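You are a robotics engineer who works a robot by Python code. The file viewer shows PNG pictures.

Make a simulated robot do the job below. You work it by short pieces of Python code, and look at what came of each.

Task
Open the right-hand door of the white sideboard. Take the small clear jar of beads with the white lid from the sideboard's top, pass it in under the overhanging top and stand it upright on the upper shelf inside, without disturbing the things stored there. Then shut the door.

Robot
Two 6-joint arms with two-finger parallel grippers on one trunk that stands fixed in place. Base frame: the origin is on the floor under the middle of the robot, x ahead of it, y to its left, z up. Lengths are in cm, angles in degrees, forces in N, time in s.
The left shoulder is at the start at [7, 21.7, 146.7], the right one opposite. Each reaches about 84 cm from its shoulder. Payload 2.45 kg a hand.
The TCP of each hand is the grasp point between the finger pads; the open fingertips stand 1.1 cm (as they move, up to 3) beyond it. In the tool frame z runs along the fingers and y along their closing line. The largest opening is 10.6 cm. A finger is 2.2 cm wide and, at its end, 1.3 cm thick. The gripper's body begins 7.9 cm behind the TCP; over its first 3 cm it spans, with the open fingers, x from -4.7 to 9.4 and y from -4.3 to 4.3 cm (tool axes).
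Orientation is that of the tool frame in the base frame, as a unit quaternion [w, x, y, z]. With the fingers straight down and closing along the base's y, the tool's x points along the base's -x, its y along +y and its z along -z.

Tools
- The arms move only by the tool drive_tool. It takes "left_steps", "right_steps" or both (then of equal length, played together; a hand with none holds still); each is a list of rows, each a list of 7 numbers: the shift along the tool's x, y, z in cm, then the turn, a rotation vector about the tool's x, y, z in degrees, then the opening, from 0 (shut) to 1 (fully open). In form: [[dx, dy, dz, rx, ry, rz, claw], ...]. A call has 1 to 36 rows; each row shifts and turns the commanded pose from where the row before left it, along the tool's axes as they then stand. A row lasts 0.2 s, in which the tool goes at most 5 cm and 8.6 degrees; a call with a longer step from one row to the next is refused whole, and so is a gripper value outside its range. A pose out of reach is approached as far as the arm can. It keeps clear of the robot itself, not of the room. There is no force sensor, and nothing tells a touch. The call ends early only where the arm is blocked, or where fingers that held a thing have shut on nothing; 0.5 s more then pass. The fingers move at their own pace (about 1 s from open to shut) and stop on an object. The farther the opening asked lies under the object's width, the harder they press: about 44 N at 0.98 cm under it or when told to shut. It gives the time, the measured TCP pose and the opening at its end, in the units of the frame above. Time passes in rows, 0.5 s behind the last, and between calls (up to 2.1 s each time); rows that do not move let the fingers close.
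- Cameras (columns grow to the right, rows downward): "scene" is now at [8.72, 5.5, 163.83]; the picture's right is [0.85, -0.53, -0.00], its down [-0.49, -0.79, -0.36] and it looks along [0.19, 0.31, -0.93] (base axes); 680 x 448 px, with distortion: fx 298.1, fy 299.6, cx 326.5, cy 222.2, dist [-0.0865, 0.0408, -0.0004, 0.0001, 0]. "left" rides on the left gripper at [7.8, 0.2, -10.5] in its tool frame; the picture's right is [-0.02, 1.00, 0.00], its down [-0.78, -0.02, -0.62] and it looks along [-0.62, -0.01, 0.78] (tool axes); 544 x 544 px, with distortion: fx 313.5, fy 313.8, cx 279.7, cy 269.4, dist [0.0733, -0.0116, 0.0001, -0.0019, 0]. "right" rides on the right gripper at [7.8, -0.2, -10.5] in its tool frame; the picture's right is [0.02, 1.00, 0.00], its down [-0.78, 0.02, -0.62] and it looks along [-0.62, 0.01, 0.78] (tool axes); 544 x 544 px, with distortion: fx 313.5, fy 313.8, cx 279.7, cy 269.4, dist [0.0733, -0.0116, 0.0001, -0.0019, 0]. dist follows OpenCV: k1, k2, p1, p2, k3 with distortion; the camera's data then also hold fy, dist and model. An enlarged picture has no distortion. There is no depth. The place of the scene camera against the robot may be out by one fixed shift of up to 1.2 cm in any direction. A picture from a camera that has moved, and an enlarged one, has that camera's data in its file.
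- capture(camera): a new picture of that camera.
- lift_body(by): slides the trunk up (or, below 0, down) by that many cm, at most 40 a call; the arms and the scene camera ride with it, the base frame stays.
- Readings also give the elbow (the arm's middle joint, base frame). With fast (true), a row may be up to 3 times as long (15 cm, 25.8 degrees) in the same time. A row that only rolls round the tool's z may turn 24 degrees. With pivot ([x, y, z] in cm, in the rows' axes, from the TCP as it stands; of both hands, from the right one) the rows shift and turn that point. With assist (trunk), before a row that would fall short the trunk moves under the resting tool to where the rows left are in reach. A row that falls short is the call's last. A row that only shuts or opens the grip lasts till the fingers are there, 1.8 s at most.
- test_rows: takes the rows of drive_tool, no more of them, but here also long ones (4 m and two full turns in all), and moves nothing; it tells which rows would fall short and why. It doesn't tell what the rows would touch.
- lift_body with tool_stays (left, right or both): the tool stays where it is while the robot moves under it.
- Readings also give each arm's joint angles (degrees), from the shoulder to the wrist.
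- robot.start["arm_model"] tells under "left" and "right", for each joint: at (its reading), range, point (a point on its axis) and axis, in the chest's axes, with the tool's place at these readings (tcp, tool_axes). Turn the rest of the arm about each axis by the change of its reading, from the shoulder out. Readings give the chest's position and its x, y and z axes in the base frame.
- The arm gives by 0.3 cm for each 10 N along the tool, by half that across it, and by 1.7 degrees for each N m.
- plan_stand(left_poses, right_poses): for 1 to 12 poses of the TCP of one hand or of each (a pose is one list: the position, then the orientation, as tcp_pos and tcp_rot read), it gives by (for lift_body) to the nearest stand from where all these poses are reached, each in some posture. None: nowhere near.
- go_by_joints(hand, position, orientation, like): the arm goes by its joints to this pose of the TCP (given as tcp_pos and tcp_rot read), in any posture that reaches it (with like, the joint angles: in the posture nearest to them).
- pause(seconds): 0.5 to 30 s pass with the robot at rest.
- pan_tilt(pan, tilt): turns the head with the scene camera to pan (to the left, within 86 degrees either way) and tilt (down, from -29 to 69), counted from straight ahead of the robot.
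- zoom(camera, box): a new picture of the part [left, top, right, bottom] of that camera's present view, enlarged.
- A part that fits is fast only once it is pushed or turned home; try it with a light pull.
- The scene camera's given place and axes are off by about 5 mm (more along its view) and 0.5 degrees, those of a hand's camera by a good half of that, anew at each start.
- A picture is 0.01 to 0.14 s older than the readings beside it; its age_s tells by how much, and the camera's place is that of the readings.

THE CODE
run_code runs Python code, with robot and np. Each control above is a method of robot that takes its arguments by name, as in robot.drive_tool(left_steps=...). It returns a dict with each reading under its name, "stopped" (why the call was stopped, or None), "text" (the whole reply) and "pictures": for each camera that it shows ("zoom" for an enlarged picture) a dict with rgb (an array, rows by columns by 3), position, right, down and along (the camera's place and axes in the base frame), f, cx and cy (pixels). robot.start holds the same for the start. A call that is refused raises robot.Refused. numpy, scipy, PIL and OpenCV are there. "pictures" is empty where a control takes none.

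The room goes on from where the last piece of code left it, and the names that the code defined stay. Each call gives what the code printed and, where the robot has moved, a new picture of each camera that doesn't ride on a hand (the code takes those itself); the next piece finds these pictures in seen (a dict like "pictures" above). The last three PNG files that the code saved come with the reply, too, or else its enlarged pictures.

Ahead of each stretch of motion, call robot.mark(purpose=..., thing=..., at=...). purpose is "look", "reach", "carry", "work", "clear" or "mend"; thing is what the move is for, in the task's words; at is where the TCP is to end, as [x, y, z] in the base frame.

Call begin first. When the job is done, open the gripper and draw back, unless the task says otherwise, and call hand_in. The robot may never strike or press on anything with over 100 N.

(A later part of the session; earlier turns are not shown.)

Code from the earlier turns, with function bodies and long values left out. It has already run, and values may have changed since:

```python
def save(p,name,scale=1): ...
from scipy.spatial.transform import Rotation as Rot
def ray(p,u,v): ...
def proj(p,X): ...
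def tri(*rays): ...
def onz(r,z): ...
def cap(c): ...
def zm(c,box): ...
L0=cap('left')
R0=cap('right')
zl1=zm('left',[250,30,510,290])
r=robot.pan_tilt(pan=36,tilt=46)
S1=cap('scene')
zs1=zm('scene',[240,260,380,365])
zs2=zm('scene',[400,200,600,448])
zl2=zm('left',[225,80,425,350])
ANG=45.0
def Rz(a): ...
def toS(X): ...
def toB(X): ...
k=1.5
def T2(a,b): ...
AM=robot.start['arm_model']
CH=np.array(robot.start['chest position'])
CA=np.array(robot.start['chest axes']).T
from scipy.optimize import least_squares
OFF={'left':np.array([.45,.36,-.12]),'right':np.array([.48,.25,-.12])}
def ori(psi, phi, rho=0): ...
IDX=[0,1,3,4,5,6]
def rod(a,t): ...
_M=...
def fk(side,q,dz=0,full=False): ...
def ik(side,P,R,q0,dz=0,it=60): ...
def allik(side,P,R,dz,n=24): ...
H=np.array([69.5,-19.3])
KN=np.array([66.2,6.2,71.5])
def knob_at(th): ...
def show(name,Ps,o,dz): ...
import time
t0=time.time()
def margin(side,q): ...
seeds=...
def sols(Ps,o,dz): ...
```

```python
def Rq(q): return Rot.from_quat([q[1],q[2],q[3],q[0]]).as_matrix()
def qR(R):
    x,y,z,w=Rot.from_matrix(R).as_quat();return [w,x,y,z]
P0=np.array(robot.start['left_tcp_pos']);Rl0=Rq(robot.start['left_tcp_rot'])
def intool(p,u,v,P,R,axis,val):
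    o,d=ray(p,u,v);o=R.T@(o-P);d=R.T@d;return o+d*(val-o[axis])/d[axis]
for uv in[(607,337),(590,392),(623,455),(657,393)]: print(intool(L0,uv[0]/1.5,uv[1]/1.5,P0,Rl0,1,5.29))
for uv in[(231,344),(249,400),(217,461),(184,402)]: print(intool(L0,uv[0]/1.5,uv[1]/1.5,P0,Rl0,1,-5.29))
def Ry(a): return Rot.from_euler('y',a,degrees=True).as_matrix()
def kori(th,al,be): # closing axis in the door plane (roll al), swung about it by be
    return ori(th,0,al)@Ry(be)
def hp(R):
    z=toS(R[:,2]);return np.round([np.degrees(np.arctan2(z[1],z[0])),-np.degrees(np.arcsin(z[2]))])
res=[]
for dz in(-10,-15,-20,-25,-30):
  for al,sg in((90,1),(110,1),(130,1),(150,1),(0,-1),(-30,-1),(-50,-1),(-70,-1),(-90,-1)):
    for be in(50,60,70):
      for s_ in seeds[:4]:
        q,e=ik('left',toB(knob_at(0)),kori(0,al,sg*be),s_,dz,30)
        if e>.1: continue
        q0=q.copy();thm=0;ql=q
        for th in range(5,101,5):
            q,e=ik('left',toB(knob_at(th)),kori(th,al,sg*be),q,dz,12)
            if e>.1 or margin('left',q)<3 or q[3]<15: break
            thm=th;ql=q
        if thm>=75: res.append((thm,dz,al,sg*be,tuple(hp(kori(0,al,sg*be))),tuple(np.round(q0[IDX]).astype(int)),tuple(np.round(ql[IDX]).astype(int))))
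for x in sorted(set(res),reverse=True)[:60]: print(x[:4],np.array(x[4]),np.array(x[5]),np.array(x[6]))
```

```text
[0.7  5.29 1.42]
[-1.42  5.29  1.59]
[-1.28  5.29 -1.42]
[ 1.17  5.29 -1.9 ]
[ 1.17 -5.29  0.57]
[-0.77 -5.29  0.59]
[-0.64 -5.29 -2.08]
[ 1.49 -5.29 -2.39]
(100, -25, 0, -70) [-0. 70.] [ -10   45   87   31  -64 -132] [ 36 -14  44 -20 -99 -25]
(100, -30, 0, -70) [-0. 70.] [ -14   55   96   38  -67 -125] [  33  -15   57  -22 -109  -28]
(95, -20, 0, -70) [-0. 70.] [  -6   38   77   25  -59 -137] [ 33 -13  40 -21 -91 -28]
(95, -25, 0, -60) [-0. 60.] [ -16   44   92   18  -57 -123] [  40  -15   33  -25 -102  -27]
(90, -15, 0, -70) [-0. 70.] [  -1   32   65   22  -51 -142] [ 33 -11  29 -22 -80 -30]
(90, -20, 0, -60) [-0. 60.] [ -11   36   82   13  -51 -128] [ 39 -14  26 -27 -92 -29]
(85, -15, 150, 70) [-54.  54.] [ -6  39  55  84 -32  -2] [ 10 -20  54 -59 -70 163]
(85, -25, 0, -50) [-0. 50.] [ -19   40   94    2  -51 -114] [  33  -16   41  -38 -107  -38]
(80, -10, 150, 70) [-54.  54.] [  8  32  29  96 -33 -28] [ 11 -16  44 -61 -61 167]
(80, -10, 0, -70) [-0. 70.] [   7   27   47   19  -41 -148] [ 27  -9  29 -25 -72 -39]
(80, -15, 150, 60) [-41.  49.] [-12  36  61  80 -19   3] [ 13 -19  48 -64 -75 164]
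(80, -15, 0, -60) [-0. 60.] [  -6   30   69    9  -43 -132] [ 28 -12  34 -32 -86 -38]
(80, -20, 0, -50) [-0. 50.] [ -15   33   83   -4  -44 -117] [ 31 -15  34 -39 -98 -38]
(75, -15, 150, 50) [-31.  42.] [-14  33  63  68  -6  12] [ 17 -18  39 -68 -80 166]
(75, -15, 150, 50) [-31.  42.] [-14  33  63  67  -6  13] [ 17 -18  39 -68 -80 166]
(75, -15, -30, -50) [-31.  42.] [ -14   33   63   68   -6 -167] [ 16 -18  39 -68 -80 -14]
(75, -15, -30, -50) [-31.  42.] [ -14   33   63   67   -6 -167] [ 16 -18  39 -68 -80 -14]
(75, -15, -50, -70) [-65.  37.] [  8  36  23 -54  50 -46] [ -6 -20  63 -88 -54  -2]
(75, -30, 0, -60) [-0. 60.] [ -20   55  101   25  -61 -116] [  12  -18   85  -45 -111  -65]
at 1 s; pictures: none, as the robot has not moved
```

```python
from scipy.interpolate import PchipInterpolator, CubicSpline
from scipy.spatial.transform import RotationSpline, Slerp
LAST=r
def cur(side): return np.array(LAST[side+'_tcp_pos']),Rq(LAST[side+'_tcp_rot'])
def curdz(): return LAST['chest position'][2]-CH[2]
def curq(side): return np.array(LAST[side+'_joint angles'])
def path(wps,vmax=3.5,wmax=7.5,ramp=.2,nmin=3):
    P=np.array([w[0] for w in wps]);R=Rot.from_matrix(np.array([w[1] for w in wps]))
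    d=np.maximum(np.linalg.norm(np.diff(P,axis=0),axis=1)/vmax,np.degrees((R[:-1].inv()*R[1:]).magnitude())/wmax)
    s=np.r_[0,np.cumsum(np.maximum(d,1e-3))]
    fp=PchipInterpolator(s,P);fr=RotationSpline(s,R) if len(wps)>2 else Slerp(s,R)
    ss=np.linspace(0,s[-1],400);pp=fp(ss);rr=fr(ss)
    c=np.r_[0,np.cumsum(np.maximum(np.linalg.norm(np.diff(pp,axis=0),axis=1)/vmax,np.degrees((rr[:-1].inv()*rr[1:]).magnitude())/wmax)+1e-9)]
    n=max(nmin,int(np.ceil(c[-1]/(1-ramp))))
    si=np.clip(np.interp(ease(n,ramp)*c[-1],c,ss),0,s[-1])
    return list(zip(fp(si),fr(si).as_matrix()))
def ease(n,ramp=.2):
    t=np.linspace(0,1,1001);v=np.minimum(1,np.minimum(t,1-t)/ramp);x=np.cumsum(v);x/=x[-1]
    return np.interp(np.arange(1,n+1)/n,t,x)
def rows(start,poses,claw):
    p,R=start;out=[];cl=np.broadcast_to(claw,(len(poses),))
    for (p2,R2),c in zip(poses,cl):
        out.append([*map(float,R.T@(p2-p)),*map(float,np.degrees(Rot.from_matrix(R.T@R2).as_rotvec())),float(c)]);p,R=p2,R2
    return out
def sim(side,poses,q=None,dz=None,every=2):
    q=curq(side) if q is None else q;dz=curdz() if dz is None else dz
    for i,(p,R) in enumerate(poses):
        q2,e=ik(side,p-OFF[side],R,q,dz);pts=fk(side,q2,dz,True)[2]
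        if i%every==0 or i==len(poses)-1 or e>.1: print(i,'tcp',np.round(toS(p),1),hp(R),'q',np.round(q2[IDX]),'dq',round(np.abs(q2-q).max()),'elb',np.round(toS(pts[3])),'wr',np.round(toS(pts[5])),'FAIL %.1f'%e if e>.1 else '')
        q=q2
    return q
pl=path([cur('left'),(toB([59.5,6.2,109.5]),ori(0,60))],wmax=8)
n=len(pl);print(n)
Rr=cur('right')[1]
for v in np.arange(2.5,5,.05):
    pr=path([cur('right'),(np.array([42,-10.5,115.]),Rr),(np.array([26,-18.5,111.]),Rr),(np.array([14,-22,102.]),Rr)],vmax=v)
    if len(pr)==n: break
ql=sim('left',pl);qr=sim('right',pr)
rl=rows(cur('left'),pl,np.linspace(1,.62,n));rr=rows(cur('right'),pr,1)
print(robot.test_rows(left_steps=rl,right_steps=rr)['text'])
```

```text
22
0 tcp [ 52.8   6.  103. ] [105.  90.] q [-37.  84. 113.  68. -59.  27.] dq 2 elb [ 41.  31. 142.] wr [ 52.   6. 125.] 
2 tcp [ 53.1   6.  103.3] [67. 88.] q [-32.  78. 114.  64. -67.  18.] dq 5 elb [ 40.  32. 140.] wr [ 52.   5. 125.] 
4 tcp [ 53.8   6.1 104. ] [58. 84.] q [-28.  71. 114.  57. -76.   4.] dq 8 elb [ 39.  32. 137.] wr [ 52.   4. 126.] 
6 tcp [ 54.6   6.1 104.7] [50. 80.] q [-25.  67. 116.  50. -82. -10.] dq 7 elb [ 38.  31. 135.] wr [ 52.   3. 126.] 
8 tcp [ 55.3   6.1 105.5] [42. 76.] q [-24.  66. 117.  45. -85. -24.] dq 7 elb [ 38.  31. 134.] wr [ 51.   3. 127.] 
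10 tcp [ 56.1   6.1 106.2] [35. 72.] q [-25.  67. 119.  41. -84. -37.] dq 6 elb [ 38.  31. 135.] wr [ 50.   2. 127.] 
12 tcp [ 56.9   6.1 107. ] [27. 69.] q [-29.  73. 121.  40. -80. -46.] dq 4 elb [ 39.  32. 138.] wr [ 49.   3. 127.] 
14 tcp [ 57.7   6.2 107.7] [19. 65.] q [-37.  90. 123.  42. -68. -47.] dq 10 elb [ 43.  30. 145.] wr [ 49.   3. 127.] FAIL 0.2
15 tcp [ 58.    6.2 108.1] [15. 64.] q [-33.  81. 123.  38. -73. -60.] dq 14 elb [ 41.  31. 141.] wr [ 48.   3. 127.] FAIL 1.3
16 tcp [ 58.4   6.2 108.5] [11. 63.] q [-36.  84. 124.  37. -69. -64.] dq 4 elb [ 42.  31. 142.] wr [ 47.   3. 127.] FAIL 2.5
17 tcp [ 58.8   6.2 108.8] [ 7. 62.] q [-36.  84. 125.  37. -68. -71.] dq 7 elb [ 42.  31. 142.] wr [ 47.   3. 127.] FAIL 4.6
18 tcp [ 59.1   6.2 109.1] [ 4. 61.] q [-37.  84. 126.  36. -67. -77.] dq 6 elb [ 41.  31. 142.] wr [ 47.   3. 127.] FAIL 5.7
19 tcp [ 59.3   6.2 109.3] [ 2. 60.] q [-37.  84. 126.  37. -66. -81.] dq 4 elb [ 41.  31. 142.] wr [ 46.   3. 127.] FAIL 6.6
20 tcp [ 59.5   6.2 109.5] [ 0. 60.] q [-37.  84. 126.  37. -65. -84.] dq 3 elb [ 41.  31. 142.] wr [ 46.   3. 127.] FAIL 7.2
21 tcp [ 59.5   6.2 109.5] [-0. 60.] q [-37.  84. 126.  37. -65. -85.] dq 1 elb [ 41.  31. 142.] wr [ 46.   3. 127.] FAIL 7.4
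0 tcp [ 38.6 -49.1 115.2] [135.  90.] q [  49.  -16.   57.  -11. -107.    9.] dq 1 elb [ 12. -31. 130.] wr [ 38. -49. 137.] 
2 tcp [ 36.5 -47.2 115.2] [135.  90.] q [  42.  -18.   69.  -15. -112.    7.] dq 7 elb [ 11. -29. 128.] wr [ 36. -47. 137.] 
4 tcp [ 32.2 -43.7 115.1] [135.  90.] q [  31.  -23.   87.  -22. -115.    1.] dq 9 elb [  9. -24. 125.] wr [ 32. -44. 137.] FAIL 1.3
5 tcp [ 29.7 -41.9 115.1] [135.  90.] q [  25.  -23.   95.  -27. -115.   -3.] dq 9 elb [  8. -22. 123.] wr [ 28. -43. 137.] FAIL 3.6
6 tcp [ 27.1 -40.2 115.1] [135.  90.] q [  19.  -23.  104.  -33. -115.   -8.] dq 8 elb [  6. -20. 122.] wr [ 25. -42. 136.] FAIL 6.5
7 tcp [ 24.5 -38.5 115. ] [135.  90.] q [  13.  -23.  112.  -39. -115.  -15.] dq 8 elb [  4. -18. 121.] wr [ 22. -41. 136.] FAIL 9.7
8 tcp [ 21.9 -36.9 115. ] [135.  90.] q [   8.  -23.  119.  -48. -115.  -22.] dq 8 elb [  2. -17. 120.] wr [ 18. -40. 136.] FAIL 13.5
9 tcp [ 19.  -35.6 114.7] [135.  90.] q [   3.  -23.  126.  -56. -115.  -30.] dq 9 elb [  1. -15. 119.] wr [ 15. -39. 136.] FAIL 17.0
10 tcp [ 16.1 -34.6 114.2] [135.  90.] q [   6.   47.  144. -112.   55. -125.] dq 170 elb [-22. -39. 127.] wr [  4. -40. 145.] FAIL 36.5
11 tcp [ 13.2 -33.9 113.6] [135.  90.] q [   1.   44.  144. -117.   55. -129.] dq 5 elb [-23. -37. 125.] wr [  4. -40. 143.] FAIL 29.1
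12 tcp [ 10.3 -33.1 112.8] [135.  90.] q [  -8.   49.  144. -122.   55. -130.] dq 8 elb [-26. -36. 127.] wr [  3. -40. 140.] FAIL 28.1
13 tcp [  7.4 -32.3 111.8] [135.  90.] q [ -17.   54.  144. -128.   55. -128.] dq 10 elb [-29. -36. 129.] wr [  2. -39. 136.] FAIL 25.8
14 tcp [  4.7 -31.2 110.8] [135.  90.] q [ -27.   54.  144. -135.   55. -130.] dq 10 elb [-31. -33. 130.] wr [  1. -38. 133.] FAIL 21.8
15 tcp [  2.2 -30.  109.4] [135.  90.] q [ -38.   51.  144. -145.   55. -134.] dq 11 elb [-33. -30. 130.] wr [ -1. -35. 129.] FAIL 18.3
16 tcp [ -0.1 -28.8 107.7] [135.  90.] q [ -49.   41.  144. -156.   55. -143.] dq 11 elb [-35. -24. 130.] wr [ -4. -32. 126.] FAIL 15.6
17 tcp [ -2.2 -27.6 105.8] [135.  90.] q [ -57.   28.  144. -164.   55. -154.] dq 13 elb [-35. -16. 130.] wr [ -6. -29. 124.] FAIL 13.6
18 tcp [ -3.8 -26.7 104.2] [135.  90.] q [ -61.   25.  144. -164.   55. -156.] dq 4 elb [-35. -14. 131.] wr [ -7. -27. 123.] FAIL 12.1
19 tcp [ -4.8 -26.  103. ] [135.  90.] q [ -63.   23.  144. -164.   55. -158.] dq 3 elb [-35. -12. 132.] wr [ -7. -26. 123.] FAIL 11.4
20 tcp [ -5.5 -25.6 102.2] [135.  90.] q [ -65.   22.  144. -164.   55. -159.] dq 1 elb [-35. -11. 132.] wr [ -8. -26. 123.] FAIL 11.1
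21 tcp [ -5.7 -25.5 102. ] [135.  90.] q [ -65.   21.  144. -164.   55. -159.] dq 0 elb [-35. -11. 132.] wr [ -8. -26. 123.] FAIL 11.0
left hand would fall short: row 16, 17, 18, 19, 20 (row 16: the arm can't take that pose from this posture; short by 0.6 cm and 8.0 degrees; the last pose is in reach with the trunk moved by -45.0 cm; with assist the robot looks for a place from which the rows are in reach)
right hand would fall short: row 3, 4, 5, 6, 7, 8, 9, 10, 11, 12, 13, 14, 15, 16, 17, 18, 19, 20, 21, 22 (row 3: the arm would meet the robot's body; short by 1.0 cm and 0.0 degrees; no clear posture reaches the last pose from here; it does with the tool turned by [0.0, 15.0, 0.0] degrees about the base axes; with assist the robot looks for a place from which the rows are in reach)
at 1 s; pictures: scene
```

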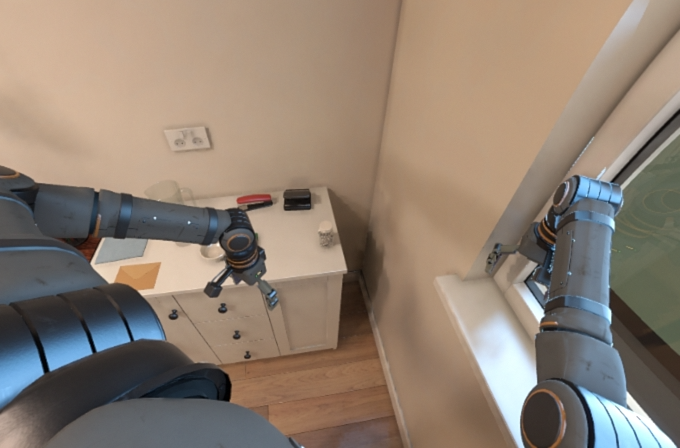

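```python
def jpath(side,qs,n,dz=None,ramp=.2):
    dz=curdz() if dz is None else dz
    qs=np.array(qs,float);s=np.r_[0,np.cumsum(np.linalg.norm(np.diff(qs,axis=0),axis=1))];f=PchipInterpolator(s,qs)
    ss=np.linspace(0,s[-1],200);ps=[fk(side,f(x),dz) for x in ss]
    c=np.r_[0,np.cumsum([max(np.linalg.norm(a[0]-b[0])/4.5,np.degrees(Rot.from_matrix(a[1].T@b[1]).magnitude())/8.2)+1e-9 for a,b in zip(ps[:-1],ps[1:])])]
    if n is None: n=int(np.ceil(c[-1]/(1-ramp)))
    out=[fk(side,f(x),dz) for x in np.interp(ease(n,ramp)*c[-1],c,ss)]
    return [(p+OFF[side],R) for p,R in out]
pl=path([cur('left'),(toB([61,6.2,105.]),ori(0,62))],wmax=8);n=len(pl)
pr=jpath('right',[curq('right'),[22,-7,0,103,-3,-108,5],[-15,2,0,134,2,-108,2],[-52,6,0,132,6,-90,0]],n)
ql=sim('left',pl,every=4);qr=sim('right',pr)
rl=rows(cur('left'),pl,np.linspace(1,.62,n));rr=rows(cur('right'),pr,1)
print(robot.test_rows(left_steps=rl,right_steps=rr)['text'])
def door_pose(th,pitch=62,back=1.2):
    R=ori(th,pitch);return toB(knob_at(th))-back*R[:,2],R
for dz in(-22,-25,-28):
    ps=[(toB([61,6.2,105.]),ori(0,62))]+[(door_pose(th)[0]-[0,0,dz],door_pose(th)[1]) for th in range(0,96,5)]
    print(dz,robot.test_rows(left_steps=rows(cur('left'),ps,.5))['text'])
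sim('left',[door_pose(th) for th in range(0,96,5)],ql,-25);
```

```text
0 tcp [ 52.8   6.  102.9] [108.  90.] q [-37.  84. 113.  68. -59.  26.] dq 3 elb [ 41.  31. 142.] wr [ 52.   6. 125.] 
4 tcp [ 54.    6.1 103.3] [58. 84.] q [-26.  68. 113.  55. -77.   2.] dq 8 elb [ 38.  31. 135.] wr [ 52.   4. 125.] 
8 tcp [ 55.9   6.1 103.7] [42. 77.] q [-22.  60. 114.  42. -85. -29.] dq 8 elb [ 36.  31. 132.] wr [ 52.   3. 125.] 
12 tcp [ 57.8   6.1 104.2] [27. 70.] q [-24.  60. 115.  33. -82. -57.] dq 6 elb [ 36.  31. 132.] wr [ 51.   3. 125.] 
16 tcp [ 59.7   6.2 104.7] [11. 65.] q [-31.  70. 117.  32. -70. -77.] dq 4 elb [ 38.  32. 136.] wr [ 50.   4. 124.] 
20 tcp [ 60.9   6.2 105. ] [ 0. 62.] q [-43.  90. 116.  32. -53. -78.] dq 2 elb [ 43.  30. 145.] wr [ 50.   6. 124.] FAIL 0.2
21 tcp [ 61.    6.2 105. ] [-0. 62.] q [-42.  88. 116.  32. -54. -81.] dq 3 elb [ 42.  30. 144.] wr [ 50.   6. 124.] FAIL 0.2
0 tcp [ 38.8 -49.6 115.4] [-19.  89.] q [  49.  -16.   57.  -11. -107.    9.] dq 1 elb [ 12. -31. 130.] wr [ 38. -49. 137.] 
2 tcp [ 37.5 -51.1 116.6] [-21.  84.] q [  45.  -14.   68.   -9. -107.    8.] dq 7 elb [ 10. -31. 128.] wr [ 35. -50. 138.] 
4 tcp [ 31.7 -52.1 116.7] [-27.  75.] q [  31.  -10.   91.   -5. -108.    6.] dq 12 elb [  5. -29. 123.] wr [ 26. -49. 138.] 
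6 tcp [ 24.9 -50.5 115.1] [-34.  72.] q [  17.   -5.  109.   -2. -108.    4.] dq 8 elb [ -0. -26. 119.] wr [ 19. -46. 136.] 
8 tcp [ 18.6 -47.5 114. ] [-40.  70.] q [   3.   -2.  124.   -0. -108.    3.] dq 7 elb [ -6. -23. 117.] wr [ 12. -43. 135.] 
10 tcp [ 13.2 -43.6 111.4] [-44.  74.] q [  -9.    1.  133.    1. -108.    2.] dq 6 elb [-12. -19. 117.] wr [  8. -39. 132.] 
12 tcp [  8.9 -39.8 107.4] [-45.  82.] q [ -18.    2.  134.    2. -108.    2.] dq 4 elb [-16. -17. 117.] wr [  6. -37. 129.] 
14 tcp [  4.6 -35.8 103.3] [-42.  89.] q [ -28.    4.  134.    3. -105.    1.] dq 5 elb [-20. -14. 119.] wr [  4. -35. 125.] 
16 tcp [  0.2 -31.5  99.8] [128.  86.] q [-38.   5. 133.   5. -99.   1.] dq 5 elb [-24. -11. 121.] wr [  1. -32. 122.] 
18 tcp [ -3.9 -27.4  97.2] [127.  82.] q [-47.   6. 133.   6. -93.   0.] dq 4 elb [-26.  -8. 124.] wr [ -3. -30. 119.] 
20 tcp [ -6.  -25.2  96.2] [127.  80.] q [-51.   6. 132.   6. -90.   0.] dq 2 elb [-28.  -7. 126.] wr [ -4. -28. 118.] 
21 tcp [ -6.2 -24.9  96.1] [126.  80.] q [-52.   6. 132.   6. -90.   0.] dq 1 elb [-28.  -7. 126.] wr [ -4. -28. 118.] 
every row is in reach
-22 left hand would fall short: row 1, 14, 15, 16, 17, 18, 19, 20, 21 (row 1: the arm can't take that pose from this posture; short by 0.4 cm and 4.0 degrees; another posture of the arm reaches the last pose; with assist the robot looks for a place from which the rows are in reach)
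-25 left hand would fall short: row 1, 14, 15, 16, 17, 18, 19, 20, 21 (row 1: the arm can't take that pose from this posture; short by 0.4 cm and 4.0 degrees; no clear posture reaches the last pose from here; it does with the tool turned by [-14.0, -2.0, 5.0] degrees about the base axes; with assist the robot looks for a place from which the rows are in reach)
-28 left hand would fall short: row 1, 13, 14, 15, 16, 17, 18, 19, 20, 21 (row 1: the arm can't take that pose from this posture; short by 0.4 cm and 4.0 degrees; no clear posture reaches the last pose from here; it does with the tool turned by [-14.0, -2.0, 5.0] degrees about the base axes; with assist the robot looks for a place from which the rows are in reach)
0 tcp [65.6  6.2 72.6] [-0. 62.] q [ -18.   47.   96.   22.  -59. -121.] dq 41 elb [ 33.  28. 102.] wr [55.  6. 92.] 
2 tcp [61.3  5.1 72.6] [10. 62.] q [ -20.   41.  103.   12.  -69. -109.] dq 5 elb [ 31.  28. 100.] wr [51.  3. 92.] 
4 tcp [57.1  3.3 72.6] [20. 62.] q [ -19.   30.  108.    1.  -79. -103.] dq 6 elb [27. 25. 96.] wr [47. -0. 92.] 
6 tcp [53.4  0.9 72.6] [30. 62.] q [-16.  17. 109. -11. -87. -99.] dq 7 elb [23. 20. 94.] wr [44. -4. 92.] 
8 tcp [50.1 -2.2 72.6] [40. 62.] q [-13.   4. 107. -24. -93. -96.] dq 6 elb [19. 15. 92.] wr [42. -9. 92.] 
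10 tcp [47.5 -5.9 72.6] [50. 62.] q [ -8.  -6. 103. -34. -96. -89.] dq 5 elb [17.  9. 92.] wr [ 40. -14.  92.] 
12 tcp [45.5 -9.9 72.6] [60. 62.] q [  -2.  -13.   96.  -41. -100.  -80.] dq 5 elb [17.  4. 93.] wr [ 40. -19.  92.] 
14 tcp [ 44.2 -14.2  72.6] [70. 62.] q [   6.  -16.   86.  -42. -104.  -67.] dq 6 elb [18.  0. 94.] wr [ 40. -24.  92.] 
16 tcp [ 43.7 -18.7  72.6] [80. 62.] q [  16.  -17.   73.  -39. -107.  -53.] dq 7 elb [21. -3. 95.] wr [ 41. -29.  92.] 
18 tcp [ 44.  -23.2  72.6] [90. 62.] q [  28.  -17.   55.  -31. -107.  -37.] dq 10 elb [26. -7. 98.] wr [ 43. -33.  92.] 
19 tcp [ 44.4 -25.4  72.6] [95. 62.] q [  36.  -16.   42.  -26. -105.  -29.] dq 12 elb [ 28.  -9. 100.] wr [ 45. -35.  92.]
at 1 s; pictures: scene
```

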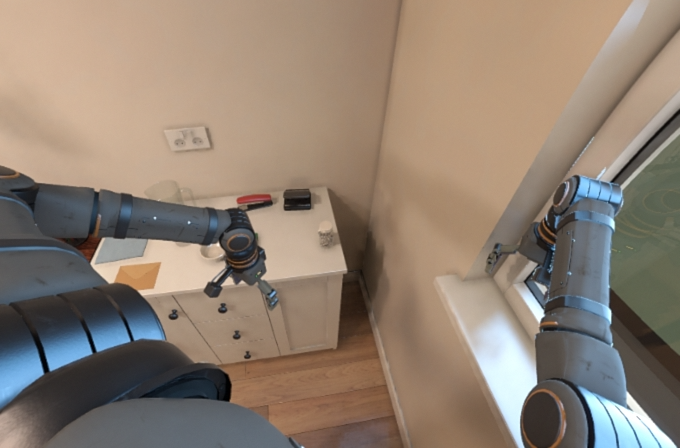

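```python
import re
def firstfail(txt):
    m=re.search(r'fall short: row (\d+)',txt);return int(m.group(1)) if m else None
def P_(side,q,dz=None):
    p,R=fk(side,np.array(q,float),curdz() if dz is None else dz);return p+OFF[side],R
for j4 in(50,90,120):
  out=[]
  for j1 in(-40,-20,-10,0,10,20,30,40,50):
    j2s=list(range(4,-24,-2))
    ps=[P_('right',[(j1+50)/2,5,0,(j4+56)/2,-5,-80,5])]+[P_('right',[j1,j2,0,j4,0,-60,0]) for j2 in j2s]
    t=robot.test_rows(right_steps=rows(cur('right'),ps,1))['text'];f=firstfail(t)
    out.append((j1,j2s[f-2] if f and f>1 else f, t[t.find('(row')+7:][:28] if f else ''))
  print(j4,out)
```

```text
50 [(-40, -6, ' the arm would meet the robo'), (-20, -12, ': the arm would meet the rob'), (-10, -12, ': the arm would meet the rob'), (0, -12, ': the arm would meet the rob'), (10, -12, ': the arm would meet the rob'), (20, -12, ': the arm would meet the rob'), (30, -14, ': the arm would meet the rob'), (40, -18, ': the arm would meet the rob'), (50, -20, ': the arm would meet the rob')]
90 [(-40, -10, ' the arm would meet the robo'), (-20, -12, ': the arm would meet the rob'), (-10, -12, ': the arm would meet the rob'), (0, -12, ': the arm would meet the rob'), (10, -12, ': the arm would meet the rob'), (20, -12, ': the arm would meet the rob'), (30, -14, ': the arm would meet the rob'), (40, -18, ': the arm would meet the rob'), (50, -20, ': the arm would meet the rob')]
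120 [(-40, -10, ' the arm would meet the robo'), (-20, -12, ': the arm would meet the rob'), (-10, -12, ': the arm would meet the rob'), (0, -12, ': the arm would meet the rob'), (10, -12, ': the arm would meet the rob'), (20, -12, ': the arm would meet the rob'), (30, -16, ': the arm would meet the rob'), (40, -18, ': the arm would meet the rob'), (50, -20, ': the arm would meet the rob')]
at 1 s; pictures: scene
```

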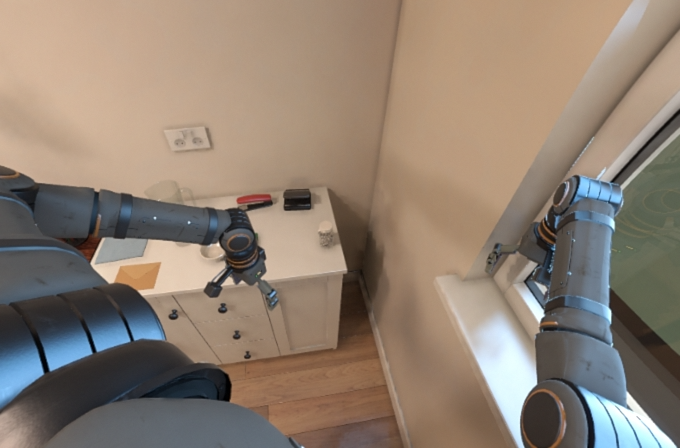

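```python
def j2min(j1): return np.interp(j1,[-40,-20,20,30,40,50],[-5,-10,-10,-12,-16,-18])
res=[]
for dz in(-5,-10,-14,-18,-22,-26):
  for al,be in [(0,-60),(0,-70),(0,-80),(-20,-60),(-20,-70),(-20,-80),(-35,-60),(-35,-70),(-35,-80),(-50,-60),(-50,-70),(-50,-80),(-65,-70),(-65,-80),(-90,-70)]:
    for flip in (0,180):
      o=lambda th:kori(th,al,be)@Rz(flip)
      for s_ in ([0,0,0,60,-60,-60,-60],[0,0,0,60,-60,-60,120],[0,0,0,60,100,40,-60],[0,0,0,60,100,40,120]):
        qm,e=ik('left',toB(knob_at(50))-1.2*o(50)[:,2],o(50),s_,dz,30)
        if e>.1 or qm[1]<j2min(qm[0]): continue
        ends=[]
        for rg in(range(55,101,5),range(45,-1,-5)):
            q=qm;thm=50;ql=q
            for th in rg:
                q,e=ik('left',toB(knob_at(th))-1.2*o(th)[:,2],o(th),q,dz,14)
                if e>.1 or margin('left',q)<2 or q[3]<15 or q[1]<j2min(q[0]): break
                thm=th;ql=q
            ends.append((thm,tuple(np.round(ql[IDX]).astype(int).tolist())))
        if ends[0][0]>=70: res.append((ends[0][0],ends[1][0],dz,al,be,flip,tuple(hp(o(0)).tolist()),ends[1][1],ends[0][1]))
for x in sorted(set(res),reverse=True)[:90]: print(x)
```

```text
(100, 0, -14, 0, -80, 180, (-0.0, 80.0), (6, 33, 57, 30, -60, 29), (39, -11, 22, -14, -71, 158))
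(100, 0, -14, 0, -80, 0, (-0.0, 80.0), (6, 33, 57, 30, -60, -151), (39, -11, 22, -14, -71, -22))
(90, 0, -10, 0, -80, 180, (-0.0, 80.0), (13, 29, 42, 28, -52, 23), (28, -9, 32, -15, -69, 146))
(90, 0, -10, 0, -80, 0, (-0.0, 80.0), (13, 29, 42, 28, -52, -157), (28, -9, 32, -15, -69, -34))
(80, 10, -5, 0, -80, 180, (-0.0, 80.0), (14, 23, 34, 21, -44, 36), (28, -6, 22, -16, -57, 138))
(80, 10, -5, 0, -80, 0, (-0.0, 80.0), (14, 23, 34, 21, -44, -144), (28, -6, 22, -16, -57, -42))
(80, 0, -10, 0, -70, 180, (-0.0, 70.0), (4, 28, 53, 19, -44, 34), (25, -10, 35, -25, -75, 140))
(80, 0, -10, 0, -70, 0, (-0.0, 70.0), (4, 28, 53, 19, -44, -146), (25, -10, 35, -25, -75, -40))
(80, 0, -18, 0, -80, 180, (-0.0, 80.0), (1, 37, 68, 33, -66, 34), (9, -9, 75, -17, -90, 128))
(80, 0, -18, 0, -80, 0, (-0.0, 80.0), (1, 37, 68, 33, -66, -146), (9, -9, 75, -17, -90, -52))
(75, 15, -5, -20, -80, 0, (-63.0, 68.0), (-1, 26, 46, 54, -32, -156), (5, -10, 51, -38, -50, -35))
(75, 10, -5, -20, -80, 180, (-63.0, 68.0), (7, 28, 34, 64, -33, 6), (5, -10, 51, -38, -50, 145))
(75, 0, -22, 0, -80, 180, (-0.0, 80.0), (-2, 42, 77, 37, -71, 38), (4, -9, 88, -17, -97, 119))
(75, 0, -22, 0, -80, 0, (-0.0, 80.0), (-2, 42, 77, 37, -71, -142), (4, -9, 88, -17, -98, -61))
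(75, 0, -26, 0, -80, 180, (-0.0, 80.0), (-5, 48, 84, 42, -74, 42), (4, -10, 95, -19, -104, 117))
(75, 0, -26, 0, -80, 0, (-0.0, 80.0), (-5, 48, 84, 42, -74, -138), (4, -10, 95, -19, -104, -63))
(70, 5, -10, -20, -80, 0, (-63.0, 68.0), (1, 34, 48, 62, -42, -168), (-6, -9, 74, -32, -57, -51))
(70, 0, -5, 0, -70, 180, (-0.0, 70.0), (19, 23, 22, 20, -28, 24), (24, -7, 25, -27, -62, 133))
(70, 0, -5, 0, -70, 0, (-0.0, 70.0), (19, 23, 22, 20, -28, -156), (24, -7, 25, -27, -63, -47))
(70, 0, -10, -20, -80, 180, (-63.0, 68.0), (10, 34, 35, 67, -44, -4), (-6, -9, 74, -32, -57, 129))
(70, 0, -14, 0, -70, 180, (-0.0, 70.0), (-2, 32, 66, 21, -52, 38), (8, -9, 67, -27, -85, 122))
(70, 0, -14, 0, -70, 0, (-0.0, 70.0), (-2, 32, 66, 21, -52, -142), (8, -9, 67, -27, -85, -58))
at 1 s; pictures: none, as the robot has not moved
```

```python
HP=np.array([[x,y,z] for x,y,z in [(1.2,6.7,1.1),(-1.2,6.7,1.1),(1.2,-6.7,1.1),(-1.2,-6.7,1.1),(0,8,-3),(0,-8,-3),(9.4,3,-8),(9.4,-3,-8),(10.5,3,-12),(10.5,-3,-12),(-4.7,4.3,-8),(-4.7,-4.3,-8),(-4.7,4.3,-14),(-4.7,-4.3,-14)]])
def hand(p,R): return toS(p+HP@R.T)
Rp=ori(12,58,180);wr=np.array([19,-21,119.])
qp,e=ik('right',wr+21.7*Rp[:,2],Rp,[-45,0,0,130,40,-80,30]);print(qp,e)
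pl=path([cur('left'),(toB([61.5,6.2,93.]),ori(0,70,180))],wmax=2.6,vmax=1);n=len(pl);print(n)
pr=jpath('right',[curq('right'),[30,-10,0,92,12,-108,18],[-8,-5,0,132,35,-104,38],qp],n)
ql=sim('left',pl,every=6);qr=sim('right',pr)
for p,R in [cur('right')]+pr[::2]:
    h=hand(p,R);m=h[:,1]<-35.5
    print('minw %.1f maxu %.1f minz over sill %s'%(h[:,1].min(),h[:,0].max(),np.round(h[m,2].min(),1) if m.any() else None))
rl=rows(cur('left'),pl,np.linspace(1,.62,n));rr=rows(cur('right'),pr,1)
print(np.abs(np.linalg.norm(np.array(rr)[:,3:6],axis=1)).max(),np.linalg.norm(np.array(rr)[:,:3],axis=1).max())
print(robot.test_rows(left_steps=rl,right_steps=rr)['text'])
def door_pose(th,pitch=70,back=1.2,flip=180):
    R=ori(th,pitch,flip);return toB(knob_at(th))-back*R[:,2],R
for pitch in(70,74):
  for dz in(-8,-10,-12):
    ps=[pl[-1]]+[(door_pose(th,pitch)[0]-[0,0,dz],door_pose(th,pitch)[1]) for th in range(0,96,5)]
    t=robot.test_rows(left_steps=rows(cur('left'),ps,.5),right_steps=rows(cur('right'),[pr[min(len(pr)-1,2*i+1)] for i in range(len(ps))],1))['text'];print(pitch,dz,(firstfail(t)-2)*5,t[:150])
```

```text
[-47.35  -4.28   0.   133.07  26.14 -70.78 -66.03] 0.00203011830775104
24
0 tcp [ 52.8   6.  102.9] [-142.   90.] q [-37.  85. 113.  69. -58.  28.] dq 2 elb [ 42.  31. 143.] wr [ 52.   6. 125.] 
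6 tcp [ 54.8   6.1 100.5] [-18.  85.] q [-31.  68. 109.  56. -65.  32.] dq 3 elb [ 38.  32. 136.] wr [ 53.   7. 122.] 
12 tcp [57.6  6.1 97.4] [-10.  79.] q [-25.  56. 104.  42. -65.  39.] dq 2 elb [ 34.  31. 130.] wr [ 53.   7. 119.] 
18 tcp [60.3  6.2 94.3] [-3. 73.] q [-20.  45.  96.  30. -63.  49.] dq 2 elb [ 32.  28. 126.] wr [ 53.   7. 115.] 
23 tcp [61.5  6.2 93. ] [-0. 70.] q [-18.  41.  92.  24. -61.  53.] dq 0 elb [ 31.  27. 124.] wr [ 54.   6. 114.] 
0 tcp [ 38.8 -49.4 115.3] [15. 89.] q [  49.  -16.   57.  -10. -107.   10.] dq 1 elb [ 12. -31. 130.] wr [ 38. -49. 137.] 
2 tcp [ 38.5 -49.4 116.2] [16. 82.] q [  45.  -14.   66.   -4. -107.   11.] dq 6 elb [ 11. -31. 129.] wr [ 35. -50. 138.] 
4 tcp [ 36.4 -47.9 117.4] [15. 69.] q [  34.  -11.   86.    8. -108.   16.] dq 12 elb [  7. -30. 124.] wr [ 28. -50. 138.] 
6 tcp [ 30.7 -42.  118. ] [16. 55.] q [  15.   -7.  112.   24. -107.   27.] dq 13 elb [ -0. -25. 119.] wr [ 18. -45. 136.] 
8 tcp [ 24.8 -35.  117.7] [20. 48.] q [  -3.   -5.  130.   34. -105.   37.] dq 9 elb [ -8. -19. 117.] wr [ 11. -40. 134.] 
10 tcp [ 20.1 -30.3 111.6] [29. 50.] q [ -18.   -5.  132.   35. -101.   34.] dq 7 elb [-13. -14. 118.] wr [  7. -37. 128.] 
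12 tcp [ 15.9 -26.5 106.3] [32. 51.] q [-31.  -4. 133.  34. -93.  12.] dq 12 elb [-18. -10. 120.] wr [  4. -33. 123.] 
14 tcp [ 13.7 -25.3 103.9] [29. 53.] q [-38.  -4. 133.  33. -87.  -8.] dq 10 elb [-20.  -8. 121.] wr [  2. -31. 121.] 
16 tcp [ 12.3 -25.  102.5] [25. 55.] q [-42.  -4. 133.  31. -81. -27.] dq 9 elb [-21.  -6. 123.] wr [  0. -30. 120.] 
18 tcp [ 11.3 -25.2 101.4] [20. 56.] q [-45.  -4. 133.  29. -76. -44.] dq 9 elb [-22.  -5. 124.] wr [ -1. -29. 120.] 
20 tcp [ 10.7 -25.7 100.8] [15. 57.] q [-47.  -4. 133.  27. -73. -58.] dq 6 elb [-23.  -5. 124.] wr [ -1. -29. 119.] 
22 tcp [ 10.4 -26.  100.5] [12. 58.] q [-47.  -4. 133.  26. -71. -65.] dq 3 elb [-23.  -5. 124.] wr [ -1. -28. 119.] 
23 tcp [ 10.3 -26.1 100.5] [12. 58.] q [-47.  -4. 133.  26. -71. -66.] dq 1 elb [-23.  -5. 124.] wr [ -1. -28. 119.] 
minw -55.8 maxu 45.2 minz over sill 114.1
minw -55.8 maxu 45.1 minz over sill 114.1
minw -56.3 maxu 44.4 minz over sill 114.3
minw -55.5 maxu 42.4 minz over sill 114.0
minw -50.3 maxu 36.6 minz over sill 113.3
minw -43.9 maxu 30.5 minz over sill 112.4
minw -40.0 maxu 26.1 minz over sill 114.5
minw -36.9 maxu 21.4 minz over sill 114.7
minw -35.5 maxu 18.3 minz over sill None
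minw -34.2 maxu 15.7 minz over sill None
minw -33.5 maxu 13.4 minz over sill None
minw -34.0 maxu 13.0 minz over sill None
minw -34.2 maxu 13.3 minz over sill None
8.39158076035976 4.6030957580867975
every row is in reach
70 -8 85 left hand would fall short: row 19, 20, 21 (row 19: the arm is stretched; short by 1.9 cm and 4.0 degrees; the last pose is in reach with the trunk mo
70 -10 90 left hand would fall short: row 20, 21 (row 20: the arm is stretched; short by 2.1 cm and 5.0 degrees; no clear posture reaches the last pose from her
70 -12 75 left hand would fall short: row 17, 18, 19, 20, 21 (row 17: the arm would meet the robot's body; short by 0.7 cm and 2.0 degrees; the last pose is in 
74 -8 90 left hand would fall short: row 20, 21 (row 20: the arm is stretched; short by 2.3 cm and 5.0 degrees; the last pose is in reach with the trunk moved 
74 -10 90 left hand would fall short: row 20, 21 (row 20: the arm is stretched; short by 0.4 cm and 1.0 degrees; the last pose is in reach with the trunk moved 
74 -12 80 left hand would fall short: row 18, 19, 20, 21 (row 18: the arm would meet the robot's body; short by 0.6 cm and 1.0 degrees; the last pose is in reac
at 1 s; pictures: scene
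```

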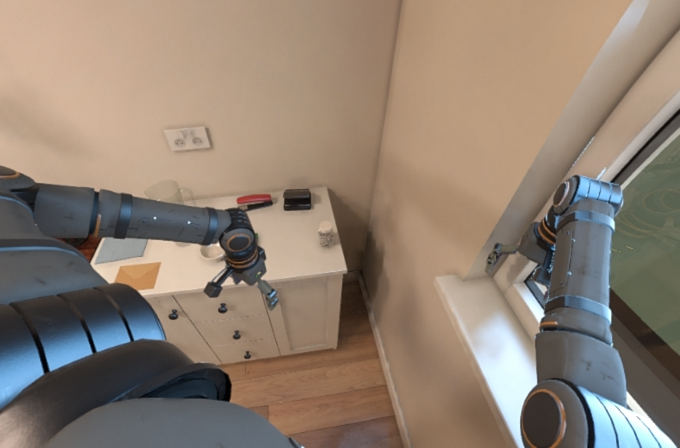

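```python
print('frame',toS(tri(ray(zs2,563/k,226/k),ray(R0,400/1.5,372/1.5))[0]),'gasket',toS(tri(ray(zs2,592/k,218/k),ray(R0,357/1.5,408/1.5))[0]))
Rp=ori(20,58,180);wr=np.array([18,-21,119.])
qp,e=ik('right',wr+21.7*Rp[:,2],Rp,qp);print(qp,e)
pl=path([cur('left'),(toB([61.,6.2,92.]),ori(0,70,180))],wmax=3.2,vmax=1);n=len(pl);print(n)
pr=jpath('right',[curq('right'),[40,-14,0,70,0,-106,7],[28,-10.5,0,89,14,-105,0],[-8,-8,0,128,33,-97,-33],qp],n)
qr=sim('right',pr)
for p,R in [cur('right')]+pr[:12]:
    h=hand(p,R);m=h[:,1]<-35.5
    print('minw %.1f maxu %.1f minz over sill %s'%(h[:,1].min(),h[:,0].max(),np.round(h[m,2].min(),1) if m.any() else None),toS(p-21.7*R[:,2]))
rl=rows(cur('left'),pl,np.linspace(1,.62,n));rr=rows(cur('right'),pr,1)
print(np.abs(np.linalg.norm(np.array(rr)[:,3:6],axis=1)).max(),np.linalg.norm(np.array(rr)[:,:3],axis=1).max())
print(robot.test_rows(left_steps=rl,right_steps=rr)['text'])
```

```text
frame [ 40.55 -51.77 110.71] gasket [ 39.93 -53.18 112.39]
[-49.59  -4.42   0.   133.88  27.95 -73.6  -74.17] 0.002347183766377952
20
0 tcp [ 38.8 -49.2 115. ] [32. 89.] q [  49.  -16.   57.  -10. -107.    9.] dq 1 elb [ 12. -31. 130.] wr [ 38. -49. 137.] 
2 tcp [ 38.4 -48.  113.9] [31. 82.] q [  43.  -15.   65.   -3. -106.    8.] dq 5 elb [ 10. -30. 128.] wr [ 35. -49. 136.] 
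4 tcp [ 36.9 -46.5 114.2] [24. 69.] q [  33.  -12.   81.    9. -105.    3.] dq 8 elb [  7. -29. 124.] wr [ 29. -49. 135.] 
6 tcp [ 34.5 -43.6 115.1] [21. 59.] q [  22.  -10.   98.   19. -104.   -5.] dq 8 elb [  3. -26. 121.] wr [ 23. -47. 134.] 
8 tcp [ 31.8 -40.1 116.8] [18. 50.] q [  11.   -9.  112.   27. -102.  -14.] dq 7 elb [ -1. -23. 118.] wr [ 18. -44. 134.] 
10 tcp [ 27.7 -35.8 116.8] [17. 44.] q [ -3.  -8. 126.  32. -99. -28.] dq 8 elb [ -6. -18. 117.] wr [ 12. -40. 132.] 
12 tcp [ 22.9 -32.1 111.7] [20. 46.] q [-17.  -7. 130.  33. -94. -41.] dq 7 elb [-12. -14. 118.] wr [  8. -37. 128.] 
14 tcp [ 17.9 -28.7 106.8] [20. 50.] q [-31.  -6. 133.  32. -86. -55.] dq 7 elb [-17.  -9. 120.] wr [  4. -33. 123.] 
16 tcp [ 12.6 -25.6 102.6] [20. 54.] q [-43.  -5. 134.  30. -78. -67.] dq 6 elb [-21.  -6. 123.] wr [  0. -30. 120.] 
18 tcp [  9.6 -24.  100.7] [20. 58.] q [-49.  -4. 134.  28. -74. -73.] dq 2 elb [-23.  -4. 125.] wr [ -2. -28. 119.] 
19 tcp [  9.2 -23.8 100.5] [20. 58.] q [-50.  -4. 134.  28. -74. -74.] dq 1 elb [-23.  -4. 125.] wr [ -2. -28. 119.] 
minw -55.8 maxu 45.2 minz over sill 114.1 [ 38.88 -49.4  136.87]
minw -55.7 maxu 45.1 minz over sill 113.8 [ 38.51 -49.42 136.68]
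minw -55.6 maxu 44.6 minz over sill 113.0 [ 37.52 -49.53 136.15]
minw -55.4 maxu 44.0 minz over sill 111.9 [ 35.74 -49.64 135.39]
minw -55.1 maxu 43.2 minz over sill 110.9 [ 33.06 -49.67 134.68]
minw -54.7 maxu 42.1 minz over sill 110.9 [ 29.95 -49.59 134.5 ]
minw -53.8 maxu 40.4 minz over sill 110.9 [ 26.87 -48.84 134.1 ]
minw -52.2 maxu 38.7 minz over sill 111.1 [ 23.98 -47.53 133.71]
minw -50.5 maxu 36.8 minz over sill 111.8 [ 21.28 -46.06 133.6 ]
minw -48.6 maxu 34.8 minz over sill 112.7 [ 18.59 -44.43 133.47]
minw -46.5 maxu 32.4 minz over sill 113.5 [ 15.82 -42.61 133.1 ]
minw -44.1 maxu 29.3 minz over sill 113.3 [ 12.82 -40.46 131.91]
minw -42.3 maxu 27.3 minz over sill 111.1 [ 10.69 -38.76 129.7 ]
7.181509814002652 3.9420267635084305
every row is in reach
at 1 s; pictures: scene
```

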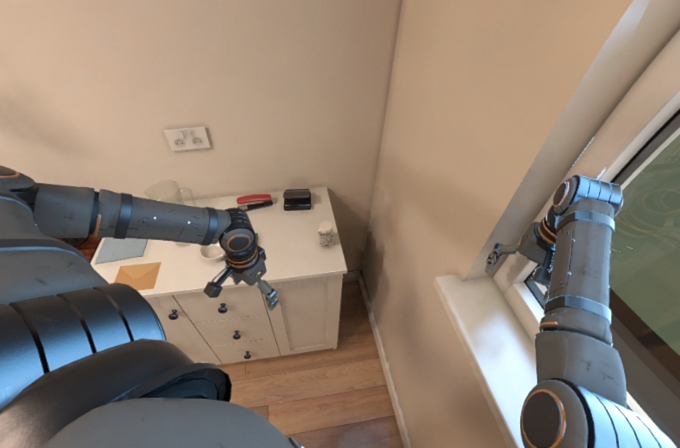

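```python
save(zm('scene',[480,100,680,448]),'a.png',1.5)
from scipy.optimize import minimize
q0=curq('right')
def mkq(x): 
    qs=[q0]
    for i in range(3):
        q=np.zeros(7);q[IDX]=x[6*i:6*i+6];qs.append(q)
    return qs+[qp]
x0=np.array([40,-14,74,6,-106,7, 26,-10,95,22,-105,0, -8,-8,128,36,-97,-33.])
def resid(x):
    qs=np.array(mkq(x));s=np.r_[0,np.cumsum(np.linalg.norm(np.diff(qs,axis=0),axis=1))];f=PchipInterpolator(s,qs)
    out=[.05*(x-x0)]
    for t in np.linspace(0,s[-1],25)[1:]:
        q=f(t);p,R=P_('right',q);h=hand(p,R);wrs=toS(p-21.7*R[:,2])
        out.append(np.maximum(0,np.minimum(-48.5-h[:,1],min(116,114.1+t*.1)-h[:,2])))
        out.append(np.maximum(0,np.minimum(-34-h[:,1],110-h[:,2])))
        out.append(2*np.maximum(0,-55.8-h[:,1]));out.append(2*np.maximum(0,h[:,0]-45.1))
        out.append([2*max(0,-49.6-wrs[1]),2*max(0,j2min(q[0])+.3-q[1])])
    return np.concatenate(out)
so=least_squares(resid,x0,max_nfev=25);print(so.x.reshape(3,6),so.cost)
pr=jpath('right',mkq(so.x),n)
for p,R in [cur('right')]+pr:
    h=hand(p,R);m=h[:,1]<-35.5;m2=h[:,1]<-49.5
    print('minw %.1f maxu %.1f minz sill %s frame %s'%(h[:,1].min(),h[:,0].max(),np.round(h[m,2].min(),1) if m.any() else None,np.round(h[m2,2].min(),1) if m2.any() else None),toS(p-21.7*R[:,2]))
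rr=rows(cur('right'),pr,1)
print(np.abs(np.linalg.norm(np.array(rr)[:,3:6],axis=1)).max(),np.linalg.norm(np.array(rr)[:,:3],axis=1).max())
print(robot.test_rows(left_steps=rl,right_steps=rr)['text'])
```

```text
[[  41.93  -14.31   76.23    4.39 -108.72    6.6 ]
 [  27.41  -10.72   96.72   21.98 -102.52    0.13]
 [  -7.39   -7.16  132.43   43.76 -102.42  -35.53]] 0.1920943044829709
minw -55.8 maxu 45.2 minz sill 114.1 frame 114.1 [ 38.88 -49.4  136.87]
minw -55.7 maxu 45.2 minz sill 114.3 frame 114.3 [ 38.57 -49.43 137.18]
minw -55.7 maxu 45.0 minz sill 114.8 frame 114.8 [ 37.74 -49.52 138.01]
minw -55.5 maxu 45.1 minz sill 115.5 frame 115.5 [ 36.21 -49.6  139.05]
minw -55.1 maxu 45.0 minz sill 116.2 frame 116.2 [ 33.82 -49.54 139.84]
minw -54.6 maxu 44.4 minz sill 116.4 frame 116.4 [ 30.93 -49.31 139.73]
minw -54.0 maxu 43.6 minz sill 116.2 frame 116.2 [ 27.99 -48.87 138.73]
minw -52.4 maxu 41.3 minz sill 115.8 frame 116.8 [ 24.42 -47.7  137.3 ]
minw -50.3 maxu 38.5 minz sill 116.5 frame 131.5 [ 21.13 -46.11 136.76]
minw -48.2 maxu 35.7 minz sill 117.6 frame None [ 18.21 -44.44 136.59]
minw -45.8 maxu 32.9 minz sill 118.6 frame None [ 15.43 -42.67 136.32]
minw -43.1 maxu 31.2 minz sill 118.8 frame None [ 12.67 -40.73 135.52]
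minw -40.5 maxu 29.0 minz sill 116.8 frame None [ 10.45 -39.01 133.38]
minw -38.8 maxu 27.0 minz sill 116.0 frame None [  9.07 -37.8  130.54]
minw -37.0 maxu 24.9 minz sill 113.0 frame None [  7.32 -36.21 127.55]
minw -35.1 maxu 22.4 minz sill None frame None [  5.24 -34.27 124.71]
minw -33.8 maxu 19.6 minz sill None frame None [  2.97 -32.13 122.28]
minw -33.0 maxu 16.8 minz sill None frame None [  0.95 -30.21 120.56]
minw -32.4 maxu 14.7 minz sill None frame None [ -0.48 -28.83 119.56]
minw -32.0 maxu 13.4 minz sill None frame None [ -1.33 -28.01 119.04]
minw -31.9 maxu 13.0 minz sill None frame None [ -1.61 -27.74 118.88]
8.289896808803023 4.551330626588074
every row is in reach
at 1 s; pictures: scene, a.png
```

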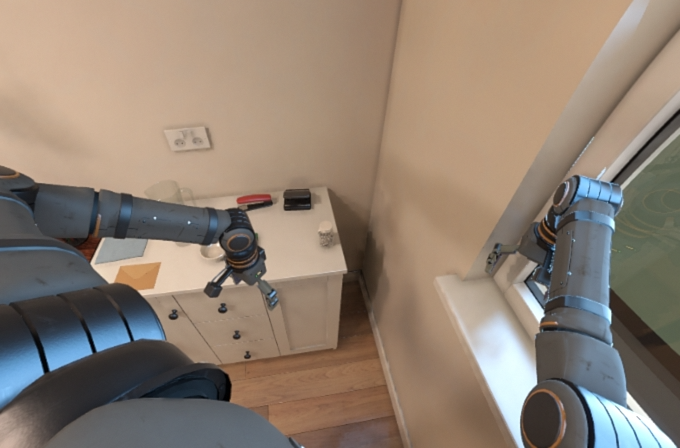

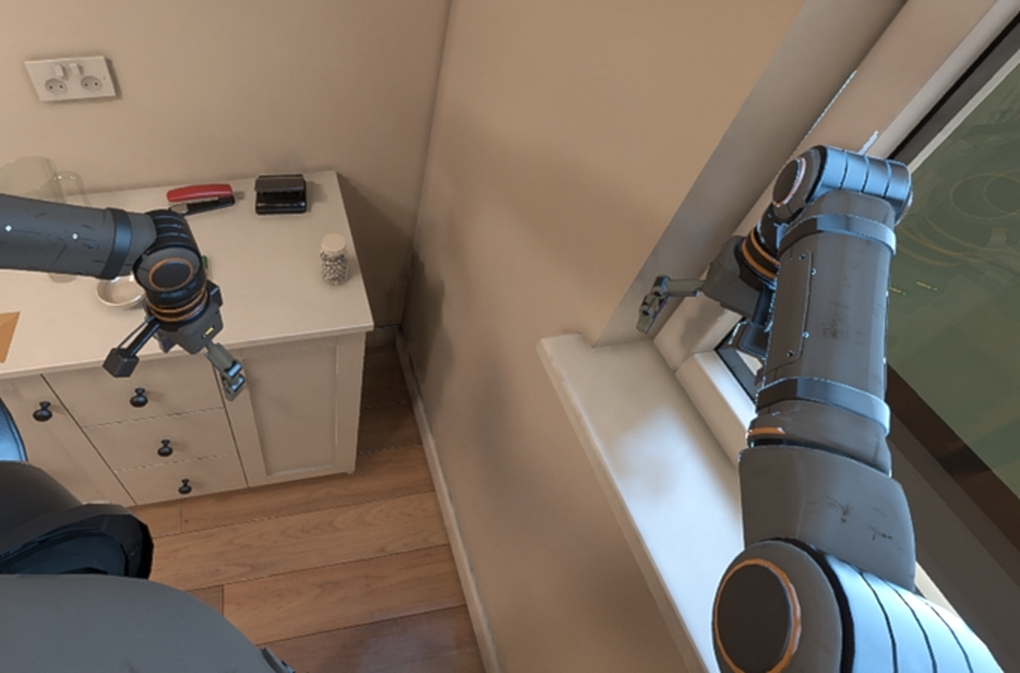

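```python
def brief(r):
    global LAST;LAST=r
    print('t',r['t'],'stopped',r['stopped'],'dz %.2f'%curdz())
    for s_ in('left','right'):
        p,R=cur(s_);print(s_,'S',toS(p),hp(R),'w',r[s_+'_gripper_width'],'q',curq(s_)[IDX])
    extra=[l for l in r['text'].split('\n') if not re.match(r'(t:|left_|right_|trunk|chest|head)',l)]
    if extra: print(extra)
robot.mark(purpose="reach",thing="knob of the right-hand door",at=pl[-1][0].tolist())
brief(robot.drive_tool(left_steps=rl,right_steps=rr))
L2=cap('left');R2=cap('right');S2=cap('scene');PL2=cur('left')
save(L2,'a.png',1.5);save(R2,'b.png',1.5)
```

```text
t 6.5 stopped None dz 0.08
left S [60.63  6.29 92.25] [ 0. 70.] w 6.58 q [-17.7  39.8  91.7  22.8 -60.6  52.9]
right S [  9.02 -23.81 100.46] [20. 58.] w 10.6 q [-49.1  -3.9 133.6  28.3 -73.6 -73.6]
["left joints allow a turn about the tool's z of: [220.0, -120.0]", "right joints allow a turn about the tool's z of: [240.0, -90.0]"]
at 7 s; pictures: scene, a.png, b.png
```

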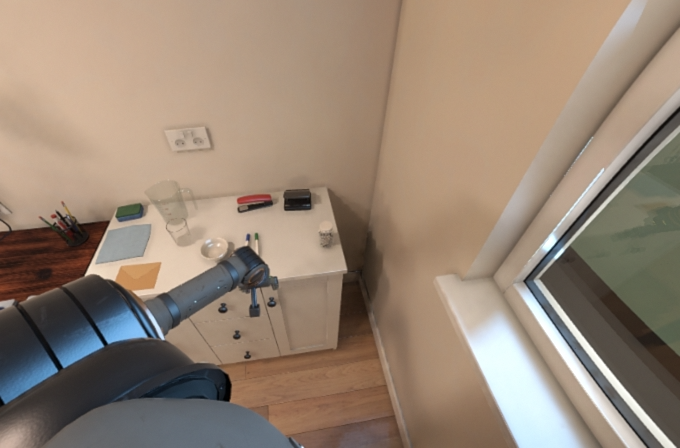

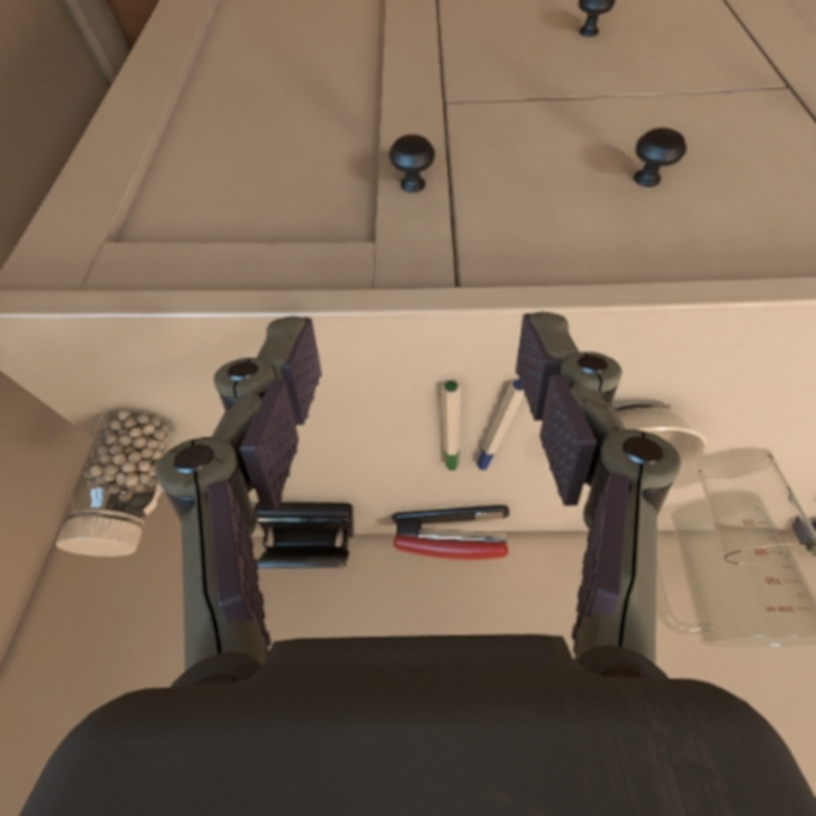

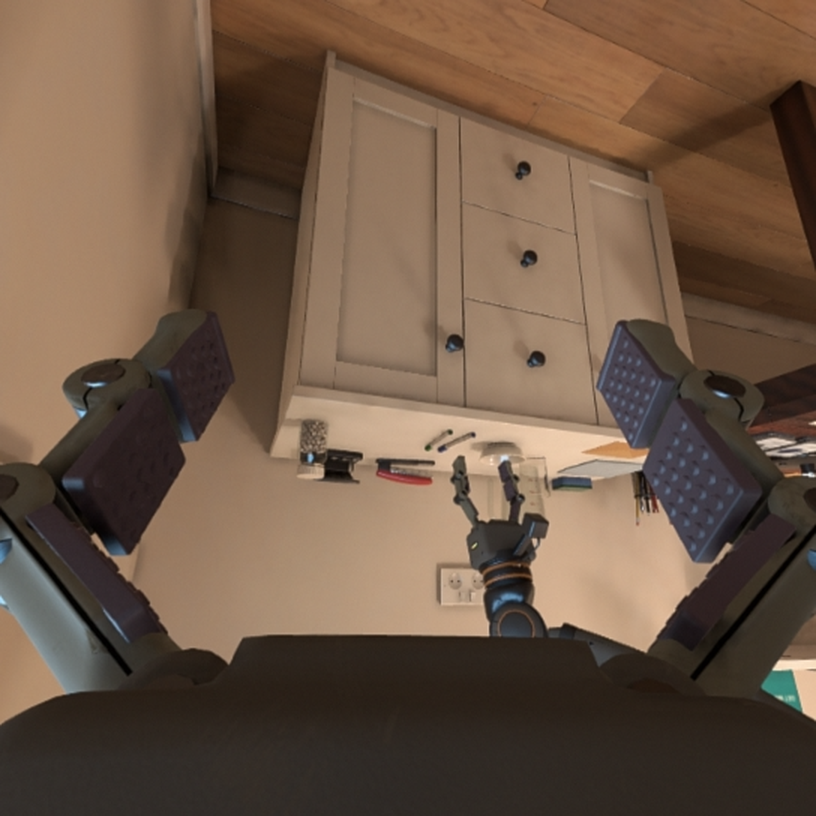

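```python
zr2=zm('right',[170,190,330,350]);zl2b=zm('left',[215,50,375,210]);zs2b=zm('scene',[245,215,365,315])
save(zr2,'a.png',1.5);save(zl2b,'b.png',1.5);save(zs2b,'c.png',1.5)
zr2b=zm('right',[180,20,340,180]);zl2j=zm('left',[10,250,150,390])
```

```text
at 7 s; pictures: a.png, b.png, c.png
```

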